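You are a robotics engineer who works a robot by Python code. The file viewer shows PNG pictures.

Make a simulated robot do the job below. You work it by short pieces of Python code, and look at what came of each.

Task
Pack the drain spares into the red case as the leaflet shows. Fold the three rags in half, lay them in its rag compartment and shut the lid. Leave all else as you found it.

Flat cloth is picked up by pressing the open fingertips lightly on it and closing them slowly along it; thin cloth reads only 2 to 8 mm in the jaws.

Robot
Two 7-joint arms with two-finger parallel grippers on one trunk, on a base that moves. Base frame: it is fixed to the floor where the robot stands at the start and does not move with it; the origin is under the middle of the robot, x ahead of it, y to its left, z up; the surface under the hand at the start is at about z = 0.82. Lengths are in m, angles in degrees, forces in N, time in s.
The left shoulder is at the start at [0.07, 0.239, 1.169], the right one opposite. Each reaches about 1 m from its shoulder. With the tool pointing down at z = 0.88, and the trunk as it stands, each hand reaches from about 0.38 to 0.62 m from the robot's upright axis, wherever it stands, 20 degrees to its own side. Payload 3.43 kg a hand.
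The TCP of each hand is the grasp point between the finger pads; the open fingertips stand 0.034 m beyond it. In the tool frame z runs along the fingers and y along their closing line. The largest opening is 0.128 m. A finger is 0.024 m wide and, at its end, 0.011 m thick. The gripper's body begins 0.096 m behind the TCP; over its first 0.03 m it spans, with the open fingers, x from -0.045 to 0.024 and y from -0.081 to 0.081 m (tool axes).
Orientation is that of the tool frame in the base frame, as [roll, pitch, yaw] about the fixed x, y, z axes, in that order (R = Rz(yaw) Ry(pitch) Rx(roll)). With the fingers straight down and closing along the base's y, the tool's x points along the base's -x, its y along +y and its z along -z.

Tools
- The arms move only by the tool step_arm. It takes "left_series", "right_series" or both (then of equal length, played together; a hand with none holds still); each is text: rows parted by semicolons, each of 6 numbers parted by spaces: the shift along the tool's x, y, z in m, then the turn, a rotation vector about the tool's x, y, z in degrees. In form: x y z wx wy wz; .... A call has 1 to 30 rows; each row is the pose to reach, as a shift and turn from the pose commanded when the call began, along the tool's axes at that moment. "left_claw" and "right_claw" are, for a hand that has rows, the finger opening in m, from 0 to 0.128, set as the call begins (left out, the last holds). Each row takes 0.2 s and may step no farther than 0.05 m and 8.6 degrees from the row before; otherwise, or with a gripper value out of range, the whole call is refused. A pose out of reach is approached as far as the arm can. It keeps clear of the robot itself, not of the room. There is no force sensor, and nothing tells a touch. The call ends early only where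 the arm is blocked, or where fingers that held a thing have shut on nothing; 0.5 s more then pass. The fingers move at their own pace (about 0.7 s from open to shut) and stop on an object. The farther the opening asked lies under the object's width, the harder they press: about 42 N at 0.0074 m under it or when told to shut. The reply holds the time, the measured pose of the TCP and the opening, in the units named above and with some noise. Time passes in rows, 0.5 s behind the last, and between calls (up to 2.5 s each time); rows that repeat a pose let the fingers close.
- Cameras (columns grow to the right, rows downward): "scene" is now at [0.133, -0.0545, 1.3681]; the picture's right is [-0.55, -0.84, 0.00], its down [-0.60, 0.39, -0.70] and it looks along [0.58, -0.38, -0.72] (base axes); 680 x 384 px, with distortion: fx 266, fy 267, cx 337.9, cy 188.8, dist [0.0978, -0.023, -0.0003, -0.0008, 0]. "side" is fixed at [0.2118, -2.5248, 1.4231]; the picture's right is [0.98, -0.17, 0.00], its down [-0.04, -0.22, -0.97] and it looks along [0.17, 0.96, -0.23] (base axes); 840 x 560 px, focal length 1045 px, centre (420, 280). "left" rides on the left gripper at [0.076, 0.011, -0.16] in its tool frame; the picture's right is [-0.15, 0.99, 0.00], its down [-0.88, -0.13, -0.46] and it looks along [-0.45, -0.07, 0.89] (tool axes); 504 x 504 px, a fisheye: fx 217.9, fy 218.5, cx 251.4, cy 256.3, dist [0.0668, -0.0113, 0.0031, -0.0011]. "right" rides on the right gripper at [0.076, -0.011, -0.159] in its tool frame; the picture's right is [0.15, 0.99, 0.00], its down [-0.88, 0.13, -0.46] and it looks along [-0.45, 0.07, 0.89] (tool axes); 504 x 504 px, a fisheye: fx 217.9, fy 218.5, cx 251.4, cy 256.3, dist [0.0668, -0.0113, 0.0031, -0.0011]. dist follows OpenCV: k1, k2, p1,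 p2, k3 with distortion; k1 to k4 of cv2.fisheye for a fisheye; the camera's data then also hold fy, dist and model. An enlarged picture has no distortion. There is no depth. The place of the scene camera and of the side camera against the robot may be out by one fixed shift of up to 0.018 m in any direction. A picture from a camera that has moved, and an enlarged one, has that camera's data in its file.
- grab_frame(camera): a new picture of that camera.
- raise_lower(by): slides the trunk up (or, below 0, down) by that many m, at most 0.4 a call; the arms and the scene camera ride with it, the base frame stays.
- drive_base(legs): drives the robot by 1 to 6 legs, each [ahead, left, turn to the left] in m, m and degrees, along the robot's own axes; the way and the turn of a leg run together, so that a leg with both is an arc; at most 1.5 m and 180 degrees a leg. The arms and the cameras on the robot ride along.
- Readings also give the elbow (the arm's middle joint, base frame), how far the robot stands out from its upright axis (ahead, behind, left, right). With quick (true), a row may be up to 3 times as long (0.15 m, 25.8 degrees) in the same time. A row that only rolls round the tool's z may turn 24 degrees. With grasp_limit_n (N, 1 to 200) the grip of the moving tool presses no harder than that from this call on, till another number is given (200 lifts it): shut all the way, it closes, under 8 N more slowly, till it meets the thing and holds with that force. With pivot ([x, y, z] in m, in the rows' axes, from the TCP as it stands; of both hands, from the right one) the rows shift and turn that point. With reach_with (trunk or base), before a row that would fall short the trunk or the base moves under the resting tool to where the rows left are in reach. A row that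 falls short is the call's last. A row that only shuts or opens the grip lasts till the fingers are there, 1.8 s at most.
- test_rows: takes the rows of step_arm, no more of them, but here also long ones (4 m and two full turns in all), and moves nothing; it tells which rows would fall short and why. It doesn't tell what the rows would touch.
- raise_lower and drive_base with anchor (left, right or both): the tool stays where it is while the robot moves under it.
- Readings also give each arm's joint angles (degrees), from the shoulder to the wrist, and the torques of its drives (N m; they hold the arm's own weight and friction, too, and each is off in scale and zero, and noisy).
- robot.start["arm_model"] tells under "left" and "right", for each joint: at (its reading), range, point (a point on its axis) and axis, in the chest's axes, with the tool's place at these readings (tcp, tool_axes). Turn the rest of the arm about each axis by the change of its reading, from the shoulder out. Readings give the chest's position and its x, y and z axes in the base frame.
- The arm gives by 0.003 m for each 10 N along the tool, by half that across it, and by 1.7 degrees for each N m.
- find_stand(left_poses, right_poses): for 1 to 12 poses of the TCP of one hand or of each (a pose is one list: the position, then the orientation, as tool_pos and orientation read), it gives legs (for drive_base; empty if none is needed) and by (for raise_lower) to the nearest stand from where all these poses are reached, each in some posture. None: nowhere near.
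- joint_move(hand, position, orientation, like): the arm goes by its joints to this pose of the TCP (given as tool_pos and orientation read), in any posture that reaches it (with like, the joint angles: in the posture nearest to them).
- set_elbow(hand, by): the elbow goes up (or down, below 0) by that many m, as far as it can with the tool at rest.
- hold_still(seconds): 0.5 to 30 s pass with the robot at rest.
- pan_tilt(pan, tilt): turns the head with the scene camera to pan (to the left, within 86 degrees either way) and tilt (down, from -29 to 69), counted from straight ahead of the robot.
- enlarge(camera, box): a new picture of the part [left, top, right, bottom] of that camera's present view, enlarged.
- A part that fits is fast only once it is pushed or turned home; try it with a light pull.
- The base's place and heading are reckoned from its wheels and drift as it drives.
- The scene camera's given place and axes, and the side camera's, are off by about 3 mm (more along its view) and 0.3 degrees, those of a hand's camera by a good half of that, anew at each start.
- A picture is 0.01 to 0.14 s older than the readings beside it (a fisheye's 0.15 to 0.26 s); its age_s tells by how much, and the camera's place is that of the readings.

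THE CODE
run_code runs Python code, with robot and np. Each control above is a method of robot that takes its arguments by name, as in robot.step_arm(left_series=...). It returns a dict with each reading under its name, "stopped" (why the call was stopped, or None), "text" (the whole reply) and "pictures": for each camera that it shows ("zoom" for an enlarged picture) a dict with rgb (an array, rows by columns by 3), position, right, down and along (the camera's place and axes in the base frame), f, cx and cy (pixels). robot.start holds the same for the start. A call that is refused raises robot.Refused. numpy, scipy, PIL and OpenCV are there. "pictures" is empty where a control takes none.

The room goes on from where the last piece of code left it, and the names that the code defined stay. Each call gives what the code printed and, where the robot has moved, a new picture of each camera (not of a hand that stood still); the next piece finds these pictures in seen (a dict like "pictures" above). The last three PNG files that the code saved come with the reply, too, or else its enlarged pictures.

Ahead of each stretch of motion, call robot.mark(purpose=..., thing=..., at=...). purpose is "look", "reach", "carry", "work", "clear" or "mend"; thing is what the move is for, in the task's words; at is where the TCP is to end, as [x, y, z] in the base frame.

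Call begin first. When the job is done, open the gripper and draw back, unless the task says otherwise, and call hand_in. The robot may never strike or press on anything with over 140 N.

Request:
begin()

```text
The code runs in /workdir/runs/start0.
time_s: 0.0
left_tool_pos: [0.6299, -0.1033, 1.021]
left_orientation: [179.9, -0.1, -180.0]
left_finger_gap: 0.128
left_joint angles: [95.6, 0.2, -84.0, 72.5, 93.5, -97.3, 72.8]
left_joint torques: [23.07, 0.47, 7.67, 1.08, 0.01, -0.26, -0.03]
left_elbow: [0.496, 0.208, 1.215]
right_tool_pos: [0.3813, -0.4792, 0.975]
right_orientation: [180.0, -0.1, 180.0]
right_finger_gap: 0.128
right_joint angles: [20.4, 90.5, -12.5, 130.1, -84.7, 95.7, -139.8]
right_joint torques: [6.65, 14.55, 4.56, 0.82, -0.03, -0.03, 0.41]
right_elbow: [0.101, -0.668, 1.177]
trunk travel left (down, up): [-0.649, 0.291]
robot x, y, heading: [0.0001, 0.0002, 0.2]
stands out: [0.68, 0.3, 0.3, 0.74]
chest position: [0.0042, -0.0027, 1.1688]
chest axes: [[1.0, 0.0, -0.0035], [0.0, 1.0, 0.0023], [0.0035, -0.0023, 1.0]]
head pan, tilt: [-33.3, 45.5]
at 0 s; pictures: scene, right, left, side
```

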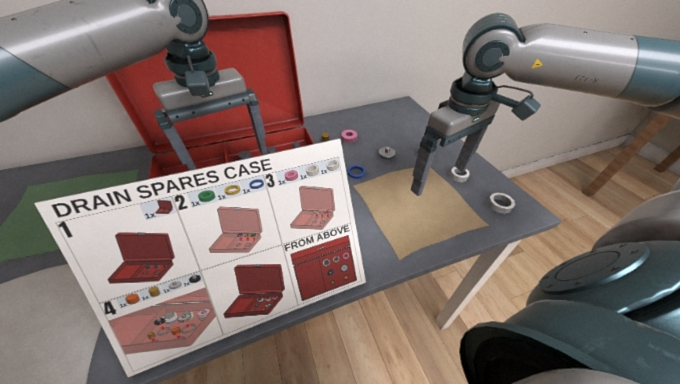

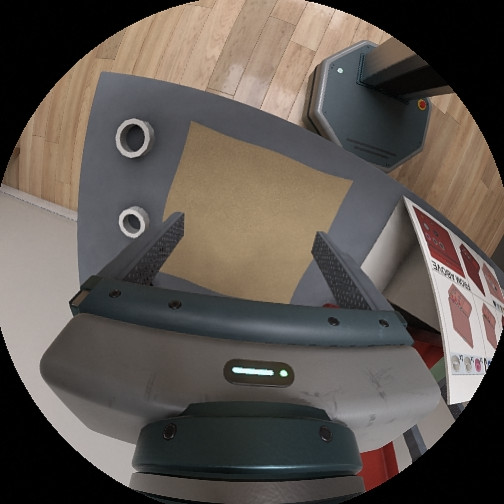

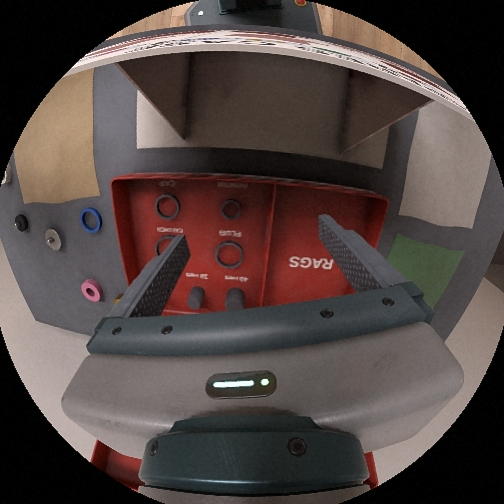

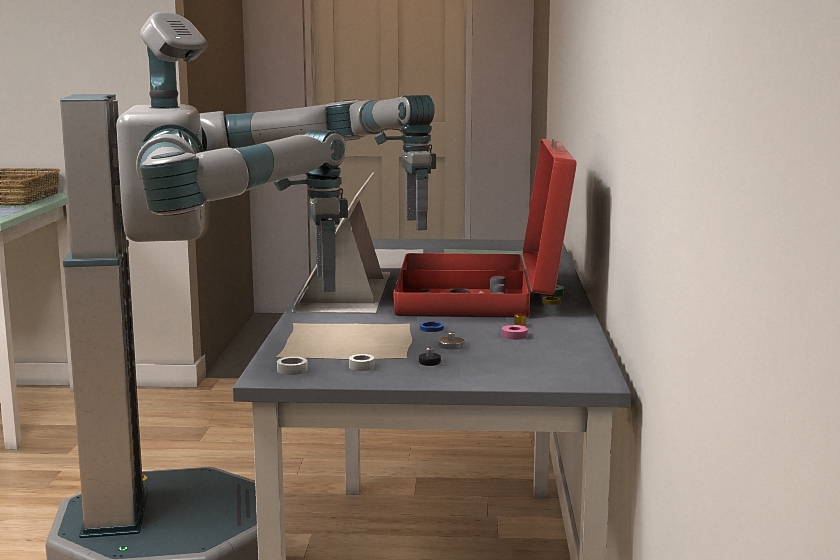

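```python
from PIL import Image
import os
print(robot.start.keys())
def sv(p,name):
    Image.fromarray(p['rgb']).save(name)
def zoom(cam,box,name):
    r=robot.enlarge(camera=cam,box=box)
    p=r['pictures']['zoom']; sv(p,name); return p
z1=zoom('scene',[30,135,210,300],'z1.png')
z2=zoom('scene',[170,135,360,265],'z2.png')
z3=zoom('scene',[80,255,240,384],'z3.png')
print({k:v for k,v in z1.items() if k!='rgb'}, z1['rgb'].shape)
print(robot.start['arm_model'])
```

```text
dict_keys(['stopped', 'text', 'time_s', 'left_tool_pos', 'left_orientation', 'left_finger_gap', 'left_joint angles', 'left_joint torques', 'left_elbow', 'right_tool_pos', 'right_orientation', 'right_finger_gap', 'right_joint angles', 'right_joint torques', 'right_elbow', 'trunk travel left (down, up)', 'robot x, y, heading', 'stands out', 'chest position', 'chest axes', 'head pan, tilt', 'pictures', 'arm_model'])
{'position': array([ 0.133 , -0.0545,  1.3681]), 'right': array([-0.5487, -0.836 ,  0.    ]), 'down': array([-0.5985,  0.3928, -0.6982]), 'along': array([ 0.5837, -0.383 , -0.7159]), 'f': 642.3, 'cx': 797.9, 'cy': 126.2, 'age_s': 0.034} (385, 680, 3)
{'left': {'at': [95.64, 0.17, -84.04, 72.47, 93.48, -97.29, 72.85], 'range': [[-66.0, 170.0], [-23.0, 147.0], [-147.0, 147.0], [2.0, 144.0], [-164.0, 164.0], [-115.0, 115.0], [-172.0, 172.0]], 'point': [[0.0659, 0.166, 0.0002], [0.0659, 0.2422, 0.0], [0.1938, 0.2426, 0.0131], [0.4919, 0.2111, 0.047], [0.5544, 0.119, 0.0633], [0.6213, -0.0978, 0.0934], [0.6217, -0.098, 0.0384]], 'axis': [[0.0, -1.0, 0.0023], [-0.1017, 0.0023, 0.9948], [-0.9948, -0.0032, -0.1017], [0.1014, -0.1061, -0.9892], [-0.2925, 0.9472, -0.1316], [-0.9553, -0.2956, -0.0048], [-0.006, 0.0031, 1.0]], 'slides': [False, False, False, False, False, False, False], 'tcp': [0.6228, -0.0986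, -0.1425], 'tool_axes': [[-1.0, -0.0007, -0.006], [-0.0007, 1.0, -0.0031], [0.006, -0.0031, -1.0]]}, 'right': {'at': [20.35, 90.51, -12.46, 130.14, -84.71, 95.69, -139.8], 'range': [[-66.0, 170.0], [-23.0, 147.0], [-147.0, 147.0], [2.0, 144.0], [-164.0, 164.0], [-115.0, 115.0], [-172.0, 172.0]], 'point': [[0.0659, -0.1605, 0.001], [0.0659, -0.2367, 0.0011], [0.0655, -0.3652, 0.0025], [0.0969, -0.6651, 0.0103], [0.1994, -0.6208, 0.0244], [0.3731, -0.4736, 0.0475], [0.3734, -0.4738, -0.0075]], 'axis': [[0.0, -1.0, 0.0023], [-0.9364, -0.0008, -0.3511], [-0.0031, -0.9999, 0.0107], [-0.1408, 0.011, 0.99], [0.7589, 0.6433, 0.1007], [-0.646, 0.7633, -0.0072], [0.0059, -0.0044, -1.0]], 'slides': [False, False, False, False, False, False, False], 'tcp': [0.3745, -0.4746, -0.1885], 'tool_axes': [[-1.0, -0.0008, -0.0059], [-0.0008, 1.0, -0.0044], [0.0059, -0.0044, -1.0]]}}
at 0 s; pictures: z1.png, z2.png, z3.png
```

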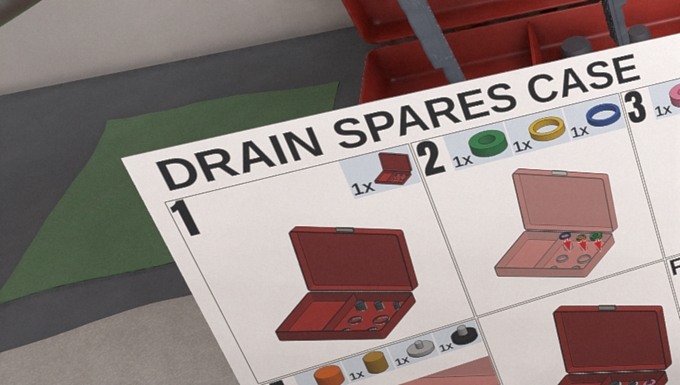

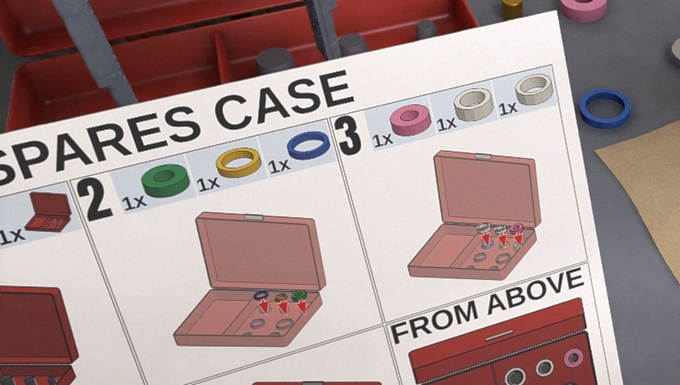

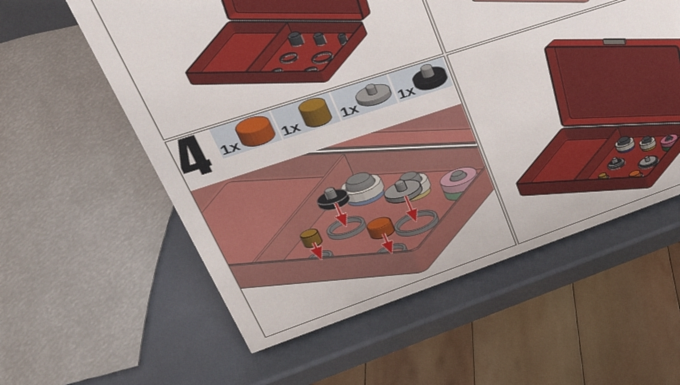

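```python
z1=zoom('scene',[205,195,275,255],'z1.png')
z2=zoom('scene',[280,175,350,240],'z2.png')
z3=zoom('scene',[280,232,365,305],'z3.png')
```

```text
at 0 s; pictures: z1.png, z2.png, z3.png
```

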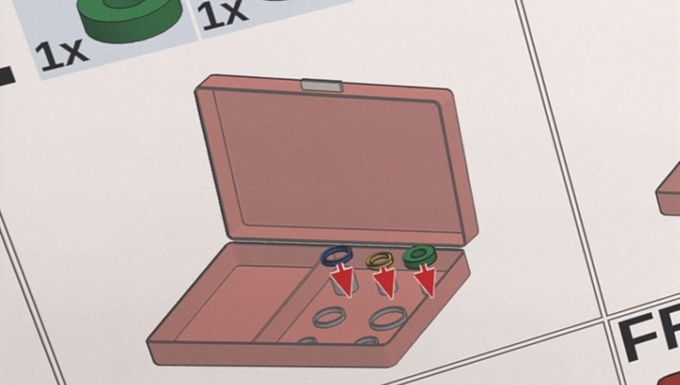

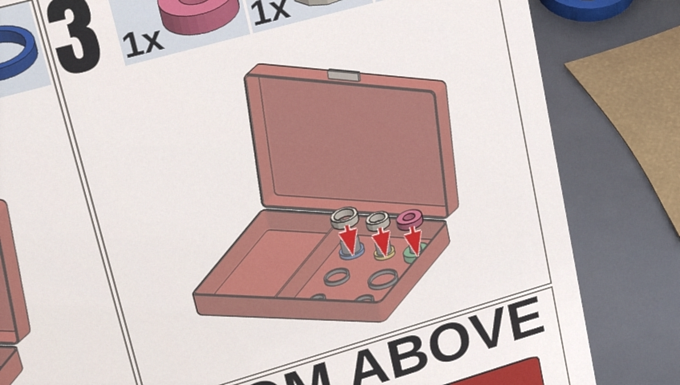

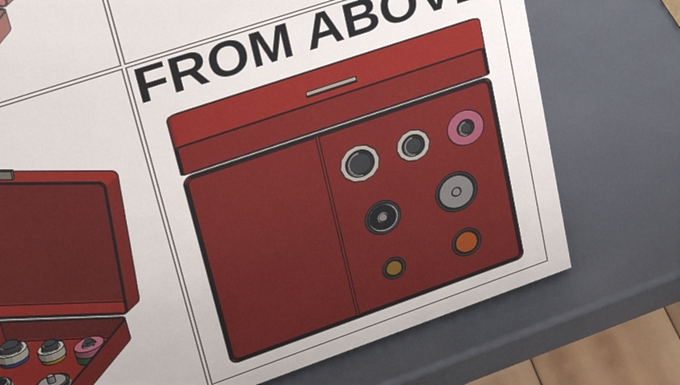

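```python
z1=zoom('scene',[125,285,220,350],'z1.png')
z2=zoom('scene',[215,255,295,325],'z2.png')
z3=zoom('scene',[185,155,345,210],'z3.png')
```

```text
at 0 s; pictures: z1.png, z2.png, z3.png
```

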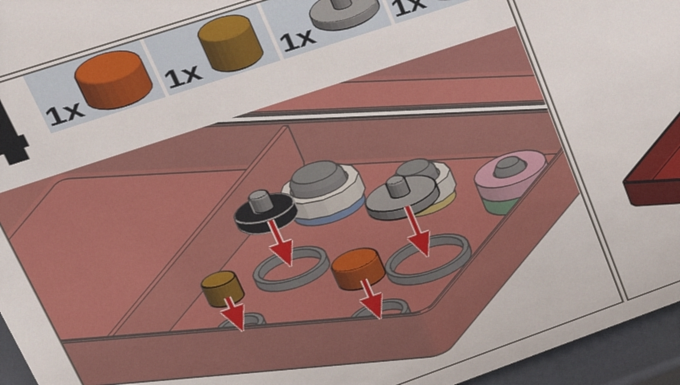

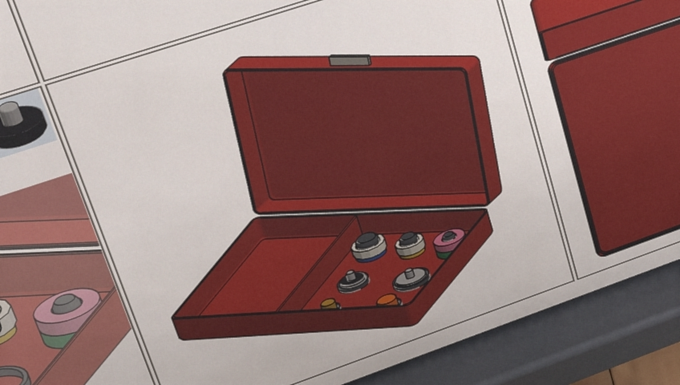

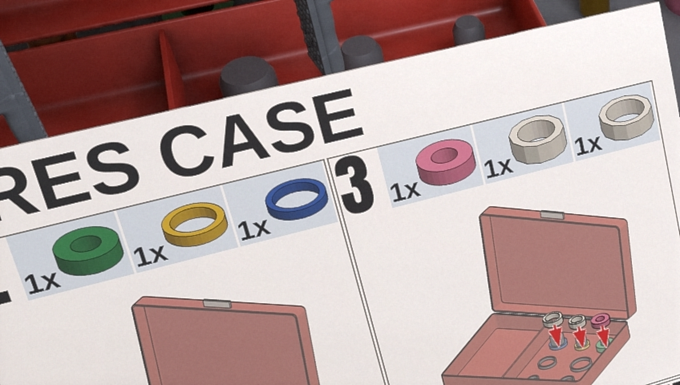

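```python
z1=zoom('side',[380,230,620,390],'z1.png')
z2=zoom('side',[490,250,600,330],'z2.png')
z3=zoom('left',[90,150,410,340],'z3.png')
```

```text
at 0 s; pictures: z1.png, z2.png, z3.png
```

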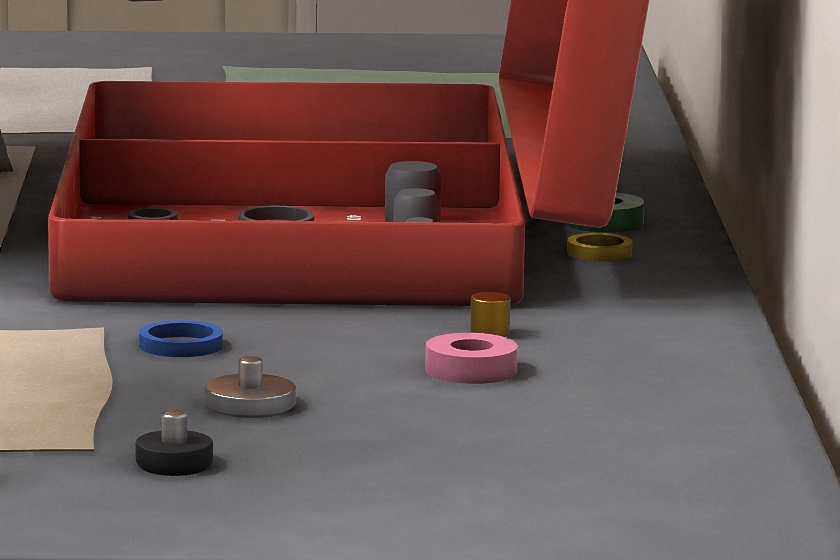

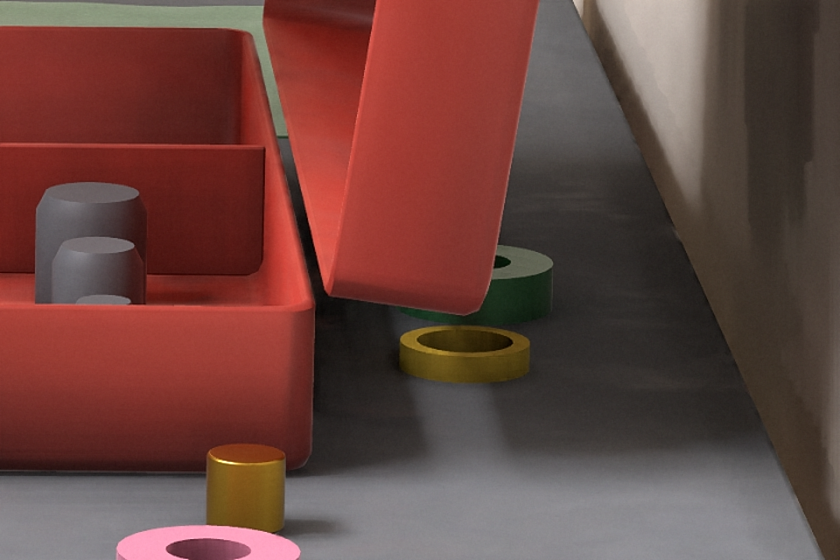

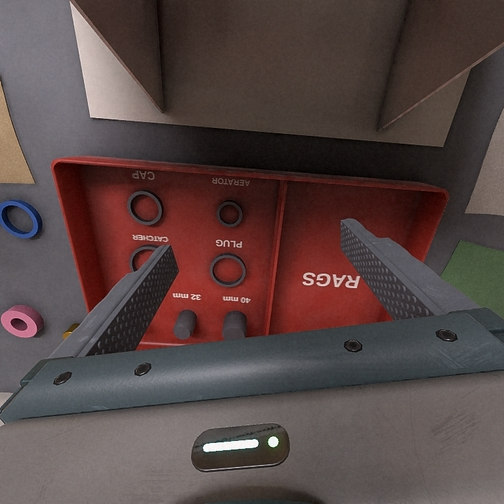

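```python
z1=zoom('scene',[300,100,540,240],'z1.png')
z2=zoom('scene',[100,0,340,190],'z2.png')
z3=zoom('side',[250,130,640,400],'z3.png')
```

```text
at 0 s; pictures: z1.png, z2.png, z3.png
```

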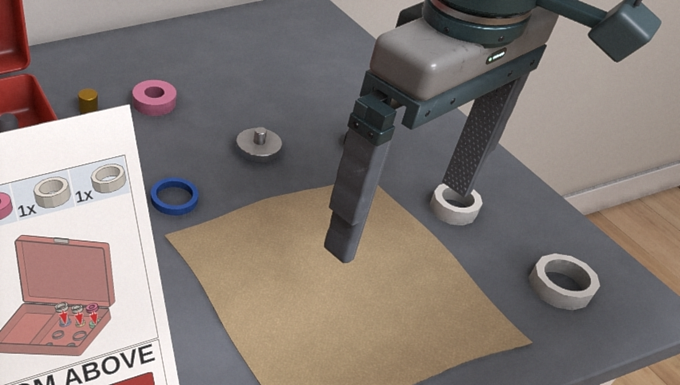

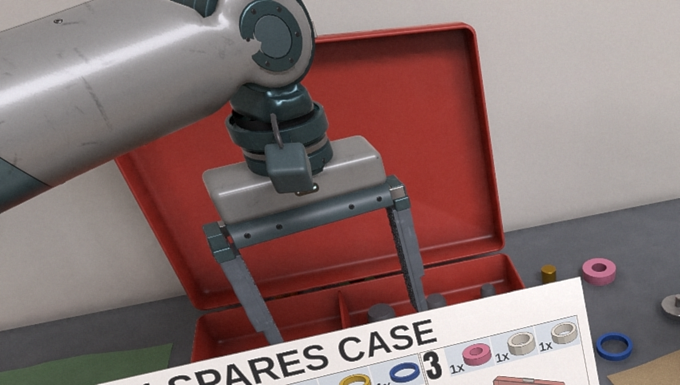

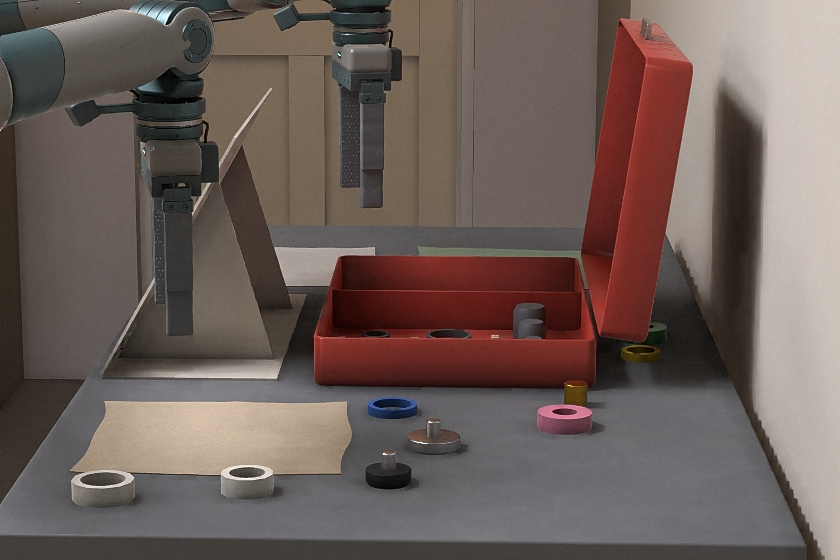

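```python
import cv2
from scipy.spatial.transform import Rotation as Rot
for c,p in robot.start['pictures'].items():
    print(c,{k:v for k,v in p.items() if k!='rgb'})
def ray(p,u,v):
    f=p['f']; fy=p.get('fy',f)
    K=np.array([[f,0,p['cx']],[0,fy,p['cy']],[0,0,1.]])
    pt=np.array([[[u,v]]],float)
    if p.get('dist') is not None:
        D=np.array(p['dist'],float)
        if 'fish' in str(p.get('model','')):
            xd=(u-p['cx'])/f; yd=(v-p['cy'])/fy; td=np.hypot(xd,yd); th=td
            for i in range(30):
                th=td/(1+D[0]*th**2+D[1]*th**4+D[2]*th**6+D[3]*th**8)
            s=np.sin(th)/max(td,1e-9)
            d=xd*s*np.array(p['right'])+yd*s*np.array(p['down'])+np.cos(th)*np.array(p['along'])
            return np.array(p['position']),d/np.linalg.norm(d)
        x,y=cv2.undistortPointsIter(pt,K,D,None,None,(3,50,1e-9))[0,0]
    else:
        x=(u-p['cx'])/f; y=(v-p['cy'])/fy
    d=x*np.array(p['right'])+y*np.array(p['down'])+np.array(p['along'])
    return np.array(p['position']),d/np.linalg.norm(d)
def onz(p,u,v,z):
    o,d=ray(p,u,v); return o+d*(z-o[2])/d[2]
def proj(p,X):
    X=np.atleast_2d(np.array(X,float))-np.array(p['position'])
    x=X@np.array(p['right']); y=X@np.array(p['down']); z=X@np.array(p['along'])
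    f=p['f']; fy=p.get('fy',f)
    if p.get('dist') is not None:
        D=np.array(p['dist'],float)
        if 'fish' in str(p.get('model','')):
            r=np.hypot(x,y); th=np.arctan2(r,z); td=th*(1+D[0]*th**2+D[1]*th**4+D[2]*th**6+D[3]*th**8)
            a=x/r*td; b=y/r*td
        else:
            a=x/z;b=y/z; r2=a*a+b*b; k=1+D[0]*r2+D[1]*r2**2+D[4]*r2**3
            a,b=a*k+2*D[2]*a*b+D[3]*(r2+2*a*a), b*k+D[2]*(r2+2*b*b)+2*D[3]*a*b
    else:
        a=x/z;b=y/z
    return np.c_[a*f+p['cx'],b*fy+p['cy']]
def tri(rays):
    A=np.zeros((3,3));b=np.zeros(3)
    for o,d in rays:
        M=np.eye(3)-np.outer(d,d);A+=M;b+=M@o
    X=np.linalg.solve(A,b)
    return X,[round(float(np.linalg.norm((np.eye(3)-np.outer(d,d))@(X-o))),4) for o,d in rays]
np.set_printoptions(precision=4,suppress=True,linewidth=150)
S=robot.start['pictures']
zs=z1; zd=z3
zz=zoom('side',[380,230,620,390],'tmp.png')
pairs={'blue':((175,193),(181,332),(91,219)),'pink':((154,92),(471,344),(92,289)),'catcher':((260,130),(251,358),(51,238))}
for k,(a,b,c) in pairs.items():
    print(k,tri([ray(zs,*a),ray(zz,*b)]),tri([ray(zs,*a),ray(S['left'],*c)]),tri([ray(zz,*b),ray(S['left'],*c)]))
for k,(a,b,c) in {'bignut':((565,274),(103,478),(133,137)),'smallnut':((456,198),(247,472),(132,221)),'ragA':((532,344),(71,472),(191,121))}.items():
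    print(k,tri([ray(zs,*a),ray(zd,*b)]),tri([ray(zs,*a),ray(S['right'],*c)]),tri([ray(zd,*b),ray(S['right'],*c)]))
```

```text
scene {'position': array([ 0.133 , -0.0545,  1.3681]), 'right': array([-0.5487, -0.836 ,  0.    ]), 'down': array([-0.5985,  0.3928, -0.6982]), 'along': array([ 0.5837, -0.383 , -0.7159]), 'f': 266.0, 'cx': 337.9, 'cy': 188.8, 'fy': 267.0, 'dist': array([ 0.0978, -0.023 , -0.0003, -0.0008,  0.    ]), 'model': 'radial', 'age_s': 0.034}
right {'position': array([ 0.3058, -0.4905,  1.135 ]), 'right': array([-0.1474,  0.9891,  0.001 ]), 'down': array([0.8808, 0.1308, 0.4551]), 'along': array([ 0.45  ,  0.0679, -0.8905]), 'f': 217.9, 'cx': 251.4, 'cy': 256.3, 'fy': 218.5, 'dist': array([ 0.0668, -0.0113,  0.0031, -0.0011]), 'model': 'fisheye', 'age_s': 0.194}
left {'position': array([ 0.5544, -0.0921,  1.1806]), 'right': array([0.1457, 0.9893, 0.0021]), 'down': array([ 0.8809, -0.1307,  0.4549]), 'along': array([ 0.4503, -0.0644, -0.8905]), 'f': 217.9, 'cx': 251.4, 'cy': 256.3, 'fy': 218.5, 'dist': array([ 0.0668, -0.0113,  0.0031, -0.0011]), 'model': 'fisheye', 'age_s': 0.254}
side {'position': array([ 0.2118, -2.5248,  1.4231]), 'right': array([ 0.9849, -0.1731,  0.    ]), 'down': array([-0.0389, -0.2216, -0.9744]), 'along': array([ 0.1686,  0.9597, -0.225 ]), 'f': 1045.0, 'cx': 420.0, 'cy': 280.0, 'age_s': 0.033}
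blue (array([ 0.6039, -0.4302,  0.8328]), [0.0013, 0.0013]) (array([ 0.6093, -0.432 ,  0.819 ]), [0.0062, 0.0062]) (array([ 0.6069, -0.4148,  0.8292]), [0.001, 0.001])
pink (array([ 0.7625, -0.5134,  0.8408]), [0.0009, 0.0009]) (array([ 0.7705, -0.5169,  0.8249]), [0.0078, 0.0078]) (array([ 0.764 , -0.4973,  0.8345]), [0.0042, 0.0042])
catcher (array([ 0.6201, -0.5611,  0.8525]), [0.0011, 0.0011]) (array([ 0.6226, -0.5615,  0.8379]), [0.0099, 0.0099]) (array([ 0.6215, -0.5381,  0.8453]), [0.0043, 0.0043])
bignut (array([ 0.2976, -0.6643,  0.8436]), [0.0013, 0.0013]) (array([ 0.2957, -0.649 ,  0.854 ]), [0.0036, 0.0036]) (array([ 0.2989, -0.6542,  0.8408]), [0.0005, 0.0005])
smallnut (array([ 0.4264, -0.6663,  0.8425]), [0.0014, 0.0014]) (array([ 0.4152, -0.6469,  0.8586]), [0.0006, 0.0006]) (array([ 0.4256, -0.6584,  0.8396]), [0.0032, 0.0032])
ragA (array([ 0.2701, -0.5844,  0.8257]), [0.0034, 0.0034]) (array([ 0.2696, -0.5783,  0.8284]), [0.0044, 0.0044]) (array([ 0.2734, -0.5773,  0.8243]), [0.0003, 0.0003])
at 0 s; pictures: tmp.png
```

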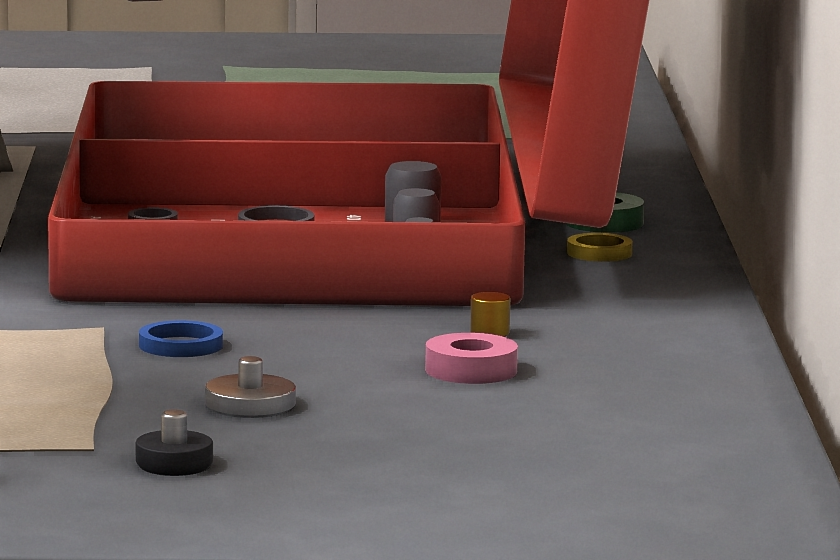

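```python
zl=zoom('left',[0,60,200,340],'z1.png')
zl2=zoom('left',[320,60,504,340],'z2.png')
robot.mark(purpose='look',thing='rags and drain spares',at=list(robot.start['left_tool_pos']))
r=robot.pan_tilt(pan=22,tilt=48)
print(r['text'])
```

```text
time_s: 1.6
left_tool_pos: [0.63, -0.1032, 1.0209]
left_orientation: [179.8, -0.1, -180.0]
left_finger_gap: 0.128
left_joint angles: [95.6, 0.1, -84.1, 72.4, 93.5, -97.4, 72.8]
left_joint torques: [22.03, 0.85, 6.78, 1.4, 0.01, -0.36, -0.07]
left_elbow: [0.496, 0.208, 1.215]
right_tool_pos: [0.3811, -0.4789, 0.9749]
right_orientation: [179.9, -0.1, 180.0]
right_finger_gap: 0.128
right_joint angles: [20.3, 90.4, -12.4, 130.1, -84.7, 95.8, -139.8]
right_joint torques: [6.59, 14.62, 4.46, 0.82, -0.01, -0.05, 0.45]
right_elbow: [0.101, -0.668, 1.177]
trunk travel left (down, up): [-0.649, 0.291]
robot x, y, heading: [0.0001, 0.0002, 0.2]
stands out: [0.68, 0.3, 0.3, 0.74]
chest position: [0.0042, -0.0027, 1.1688]
chest axes: [[1.0, 0.0, -0.0035], [0.0, 1.0, 0.0023], [0.0035, -0.0023, 1.0]]
head pan, tilt: [21.9, 48.0]
at 2 s; pictures: scene, side, z1.png, z2.png
```

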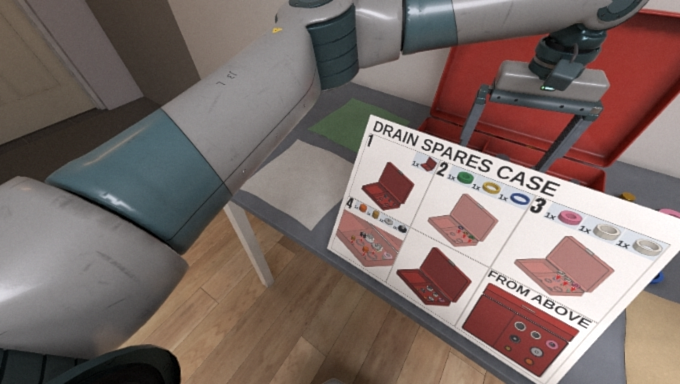

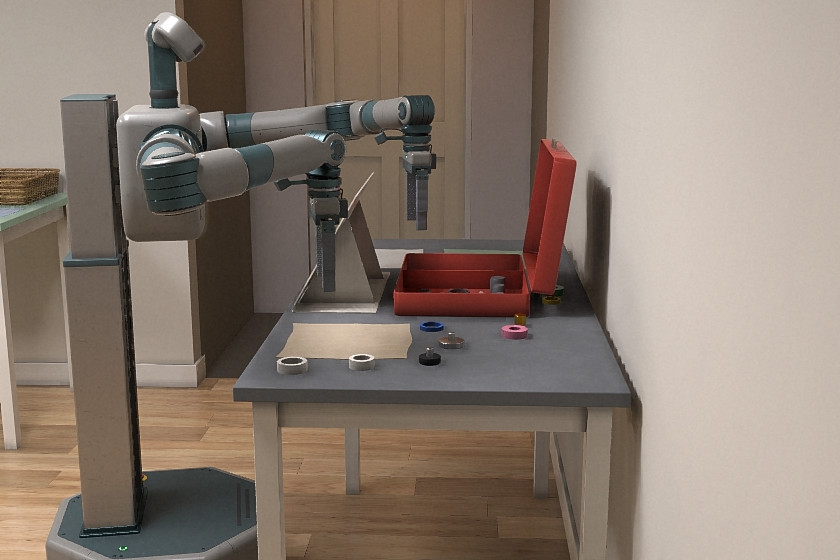

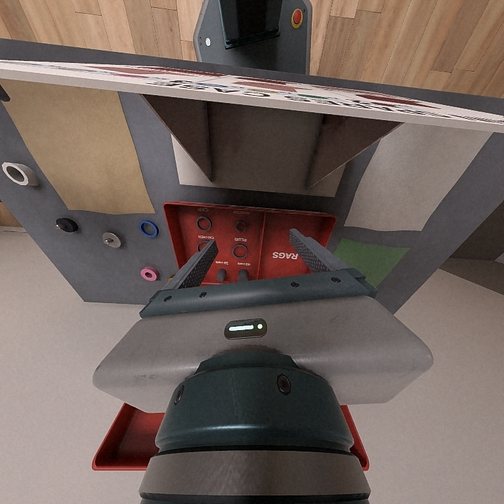

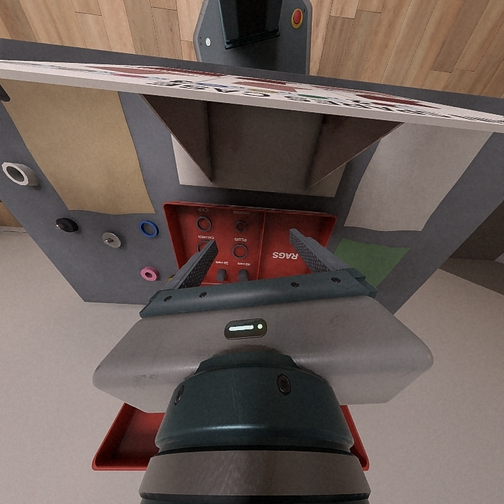

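```python
S2=dict(seen)
za=zoom('scene',[220,70,440,250],'z1.png')
zb=zoom('scene',[410,90,640,210],'z2.png')
zc=zoom('scene',[410,110,530,170],'z3.png')
```

```text
at 2 s; pictures: z1.png, z2.png, z3.png
```

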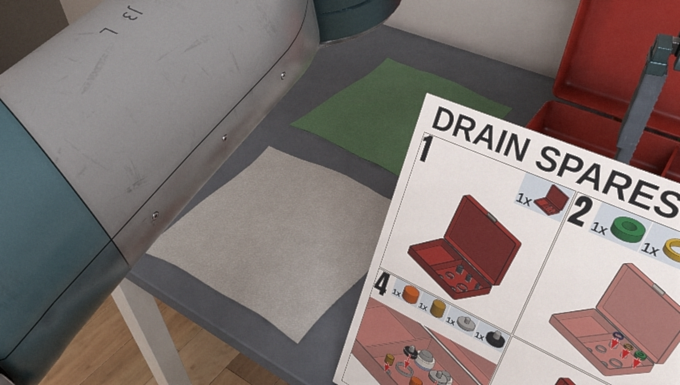

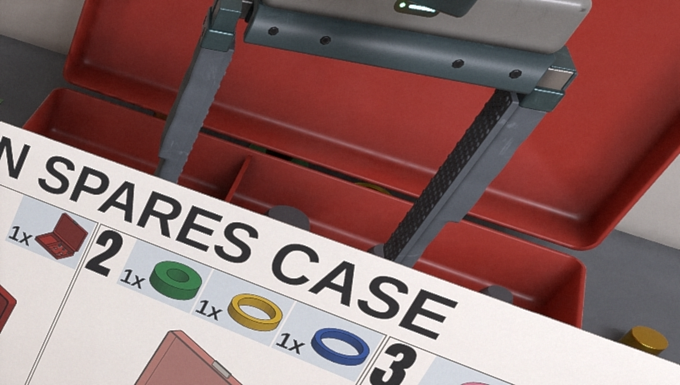

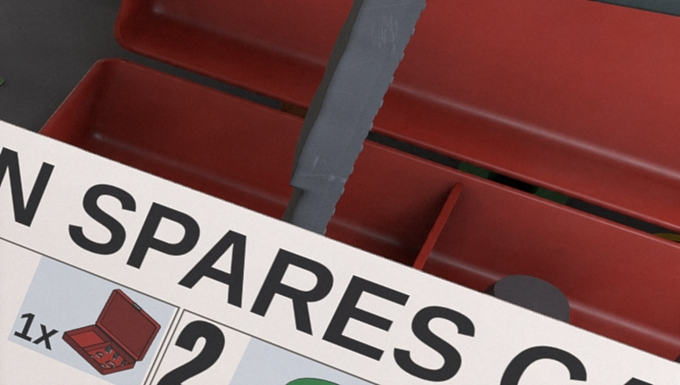

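```python
from PIL import ImageDraw
def ov(p,pts=(),lines=(),name='ov.png',scale=1,crop=None,grid=0):
    im=Image.fromarray(p['rgb'])
    x0=y0=0
    if crop is not None:
        im=im.crop(crop); x0,y0=crop[:2]
    if scale!=1: im=im.resize((int(im.width*scale),int(im.height*scale)),Image.BICUBIC)
    d=ImageDraw.Draw(im)
    T=lambda uv:((uv[0]+.5-x0)*scale-.5,(uv[1]+.5-y0)*scale-.5)
    for X in pts:
        u,v=T(proj(p,X)[0]); d.line([u-4,v,u+4,v],fill=(0,255,0)); d.line([u,v-4,u,v+4],fill=(0,255,0))
    for L in lines:
        L=np.array(L,float); P=np.vstack([np.linspace(L[i],L[i+1],8) for i in range(len(L)-1)])
        d.line([T(q) for q in proj(p,P)],fill=(0,255,255))
    im.save(name)
def Rm(o): return Rot.from_euler('xyz',o,degrees=True).as_matrix()
def fingers(pos,o,gap):
    R=Rm(o); L=[]
    for s in (1,-1):
        L.append([np.array(pos)+R@np.array([a,s*(gap/2+b),0.034]) for a,b in ((-.012,0),(.012,0),(.012,.011),(-.012,.011),(-.012,0))])
    return L
st=r
zA=zoom('side',[290,230,380,300],'tmp.png')
zB=zoom('side',[380,180,470,250],'tmp.png')
ov(zA,lines=fingers(st['right_tool_pos'],st['right_orientation'],.128),name='o1.png')
ov(zB,lines=fingers(st['left_tool_pos'],st['left_orientation'],.128),name='o2.png')
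ov(zs,lines=fingers(st['right_tool_pos'],st['right_orientation'],.128),name='o3.png',crop=(280,120,560,300),scale=3)
print(robot.test_rows(left_series='-0.2 0 0 0 0 0'))
```

```text
{'stopped': None, 'text': 'left hand would fall short: row 1 (row 1: joint 2 at its end (1 is at the shoulder); short by 0.076 m and 0.0 degrees; no clear posture reaches the last pose from here; it does with the base 0.2 m ahead and 0.0 to the left; with reach_with the robot looks for a place from which the rows are in reach)', 'left hand would fall short': 'row 1 (row 1: joint 2 at its end (1 is at the shoulder); short by 0.076 m and 0.0 degrees; no clear posture reaches the last pose from here; it does with the base 0.2 m ahead and 0.0 to the left; with reach_with the robot looks for a place from which the rows are in reach)', 'pictures': {}}
at 2 s; pictures: scene, side, o1.png, o2.png, o3.png
```

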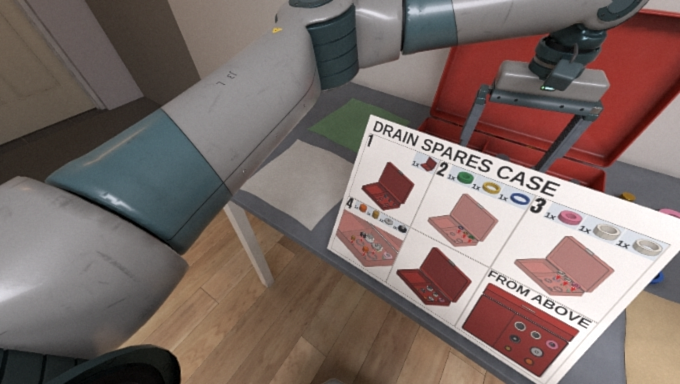

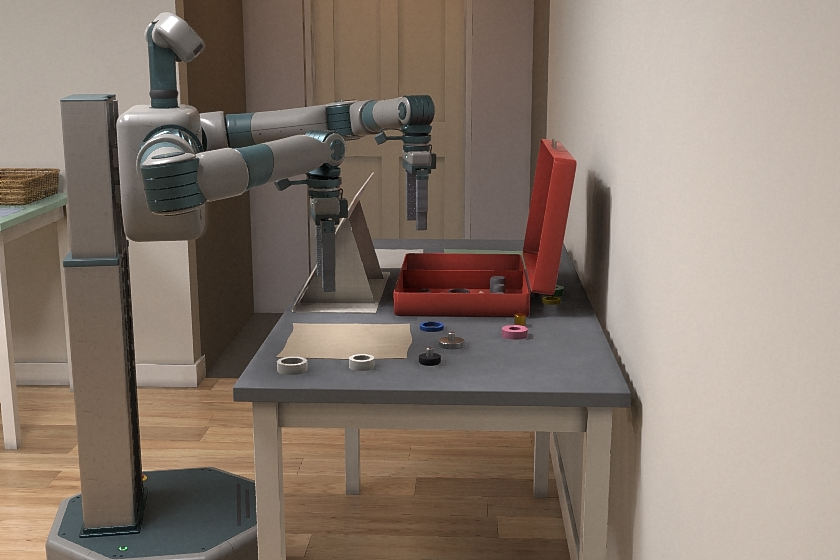

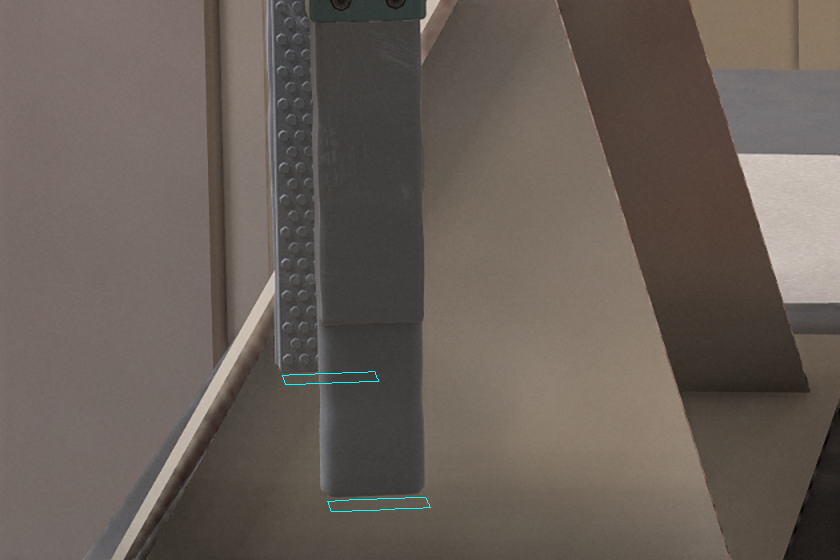

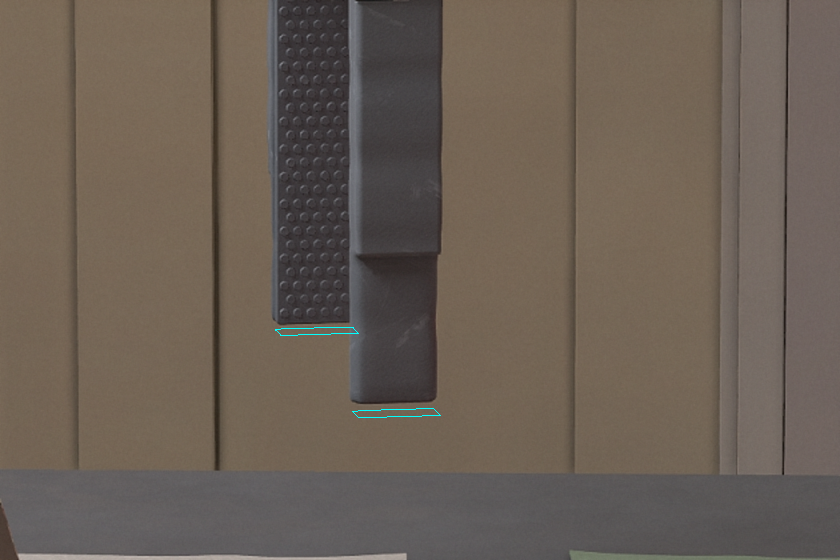

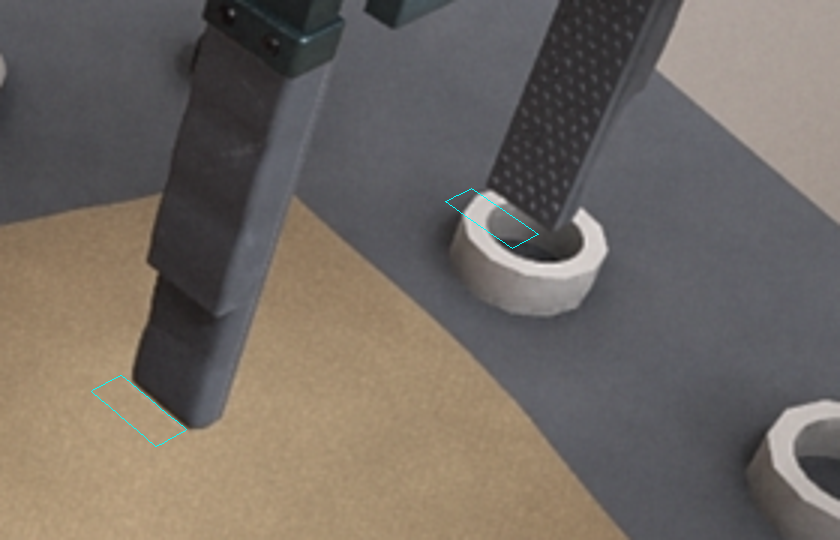

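```python
from scipy.optimize import least_squares
def adj(p,sh,rv):
    q=dict(p); R=Rot.from_rotvec(rv).as_matrix()
    q['position']=np.array(p['position'])+sh
    for k in ('right','down','along'): q[k]=R@np.array(p[k])
    return q
def tip(h,st,a,b):
    return np.array(st[h+'_tool_pos'])+Rm(st[h+'_orientation'])@np.array([a,b,0.034])
c3=lambda u,v:((u+.5)/3+280-.5,(v+.5)/3+120-.5)
st0=robot.start
known=[('scene',zs,c3(130,380),tip('right',st0,-.012,.075)),('scene',zs,c3(193,433),tip('right',st0,.012,.075)),('scene',zs,c3(223,417),tip('right',st0,.012,.064)),
 ('scene',zs,c3(486,185),tip('right',st0,-.012,-.064)),('scene',zs,c3(555,234),tip('right',st0,.012,-.064)),
 ('side',zA,(324,497),tip('right',st,.012,-.075)),('side',zA,(425,493),tip('right',st,-.012,-.075)),
 ('side',zB,(354,404),tip('left',st,.012,-.075)),('side',zB,(437,401),tip('left',st,-.012,-.075))]
free={}
for k,(a,b,c) in pairs.items(): free[k]=[('scene',zs,a),('side',zz,b),('left',S['left'],c)]
for k,(a,b,c) in {'bignut':((565,274),(103,478),(133,137)),'smallnut':((456,198),(247,472),(132,221)),'ragA':((532,344),(71,472),(191,121))}.items():
    free[k]=[('scene',zs,a),('side',zd,b),('right',S['right'],c)]
names=list(free)
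def cams(x):
    return {'scene':(x[0:3]+x[3:6],x[6:9]),'side':(x[0:3]+x[9:12],x[12:15]),'left':(x[15:18],x[18:21]),'right':(x[21:24],x[24:27])}
def res(x):
    C=cams(x); out=[]
    for c,p,uv,X in known: out+=list((proj(adj(p,*C[c]),X)[0]-uv)/(1.0 if c=='scene' else 3))
    for i,k in enumerate(names):
        for c,p,uv in free[k]: out+=list((proj(adj(p,*C[c]),x[27+3*i:30+3*i])[0]-uv)/1.2)
    sg=[.012]*3+[.002]*3+[.003]*3+[.002]*3+[.003]*3+([.001]*3+[.002]*3)*2
    return np.r_[out,x[:27]/sg]
x0=np.r_[np.zeros(27),np.concatenate([tri([ray(p,*uv) for c,p,uv in free[k]])[0] for k in names])]
sol=least_squares(res,x0); CAL=cams(sol.x); print(CAL,sol.cost)
for i,k in enumerate(names): print(k,sol.x[27+3*i:30+3*i])
print(np.round(res(sol.x),1))
```

```text
{'scene': (array([ 0.0062,  0.0037, -0.0067]), array([0.0021, 0.0008, 0.0019])), 'side': (array([ 0.0045,  0.0033, -0.0067]), array([0.0012, 0.0031, 0.0007])), 'left': (array([ 0.0006, -0.0008,  0.0013]), array([-0.0033, -0.0013,  0.0007])), 'right': (array([0.0012, 0.0005, 0.0002]), array([ 0.0005, -0.0016,  0.001 ]))} 18.37742005480112
blue [ 0.607  -0.4222  0.8272]
pink [ 0.7656 -0.5049  0.8342]
catcher [ 0.6233 -0.5517  0.846 ]
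bignut [ 0.3013 -0.6554  0.838 ]
smallnut [ 0.4294 -0.658   0.8366]
ragA [ 0.2739 -0.577   0.8204]
[-0.5 -0.8  0.5  0.2  0.8 -0.2 -0.3  0.4 -0.5 -0.2  0.5 -0.1 -0.1 -0.2  0.5 -0.3  0.1 -0.2 -0.4 -0.1 -0.   0.1 -0.6 -0.2 -0.3  0.2 -0.2  0.2 -0.7
  1.1 -0.6  0.6 -0.4  0.3 -1.7  2.2  0.5  0.9  0.5 -0.3 -0.2  0.6  0.9  0.5 -0.3  0.2  0.5  2.1 -0.5 -1.1 -0.9  0.5  0.4 -0.3  0.4  0.3 -0.5  0.4
  0.1 -0.1  0.7  0.3  0.6 -0.4 -0.1 -0.   0.4  1.   0.2  0.6 -0.8  1.3 -1.7 -0.6  0.4  1.2  0.5  0.2  0.2 -0.8  0.5]
at 2 s; pictures: none, as the robot has not moved
```

```python
def cal(p,c): return adj(p,*CAL[c])
def zoom(cam,box,name):
    r=robot.enlarge(camera=cam,box=box)
    p=r['pictures']['zoom']; sv(p,name); return cal(p,cam)
zL=zoom('side',[500,125,605,195],'z1.png')
zC=zoom('side',[385,240,575,330],'z2.png')
zF=zoom('side',[270,160,420,330],'z3.png')
```

```text
at 2 s; pictures: z1.png, z2.png, z3.png
```

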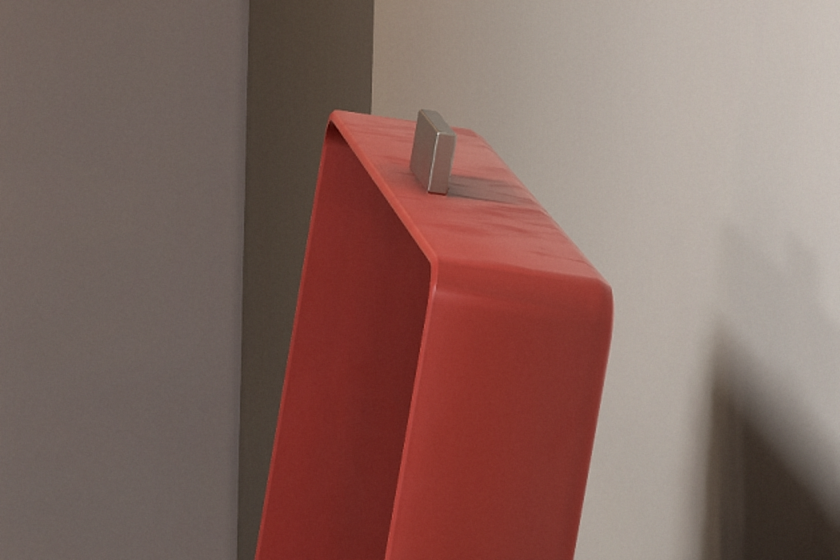

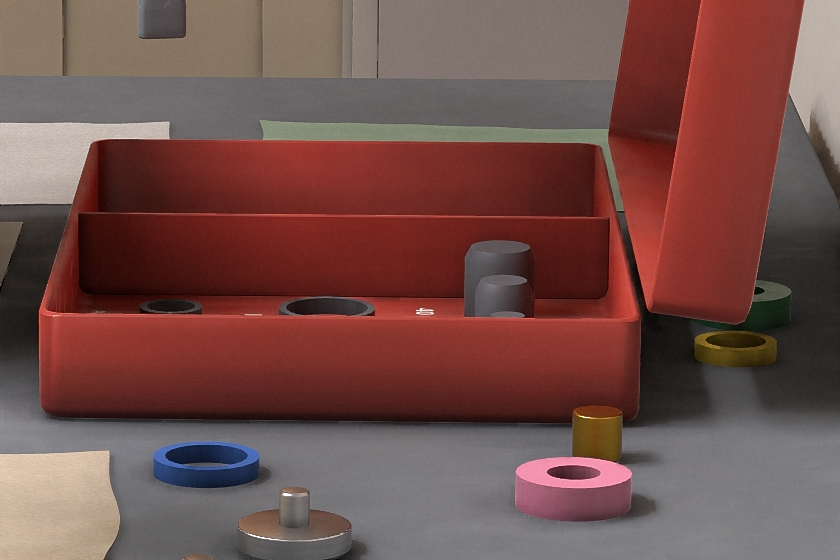

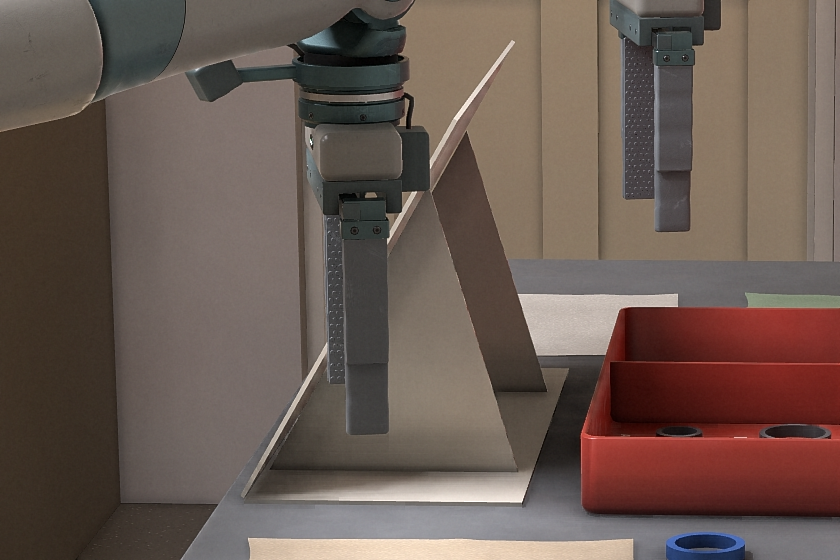

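```python
zP=zoom('left',[140,170,290,320],'z1.png')
zT=zoom('scene',[420,0,680,150],'z2.png')
zW=zoom('left',[100,130,400,330],'z3.png')
```

```text
at 2 s; pictures: z1.png, z2.png, z3.png
```

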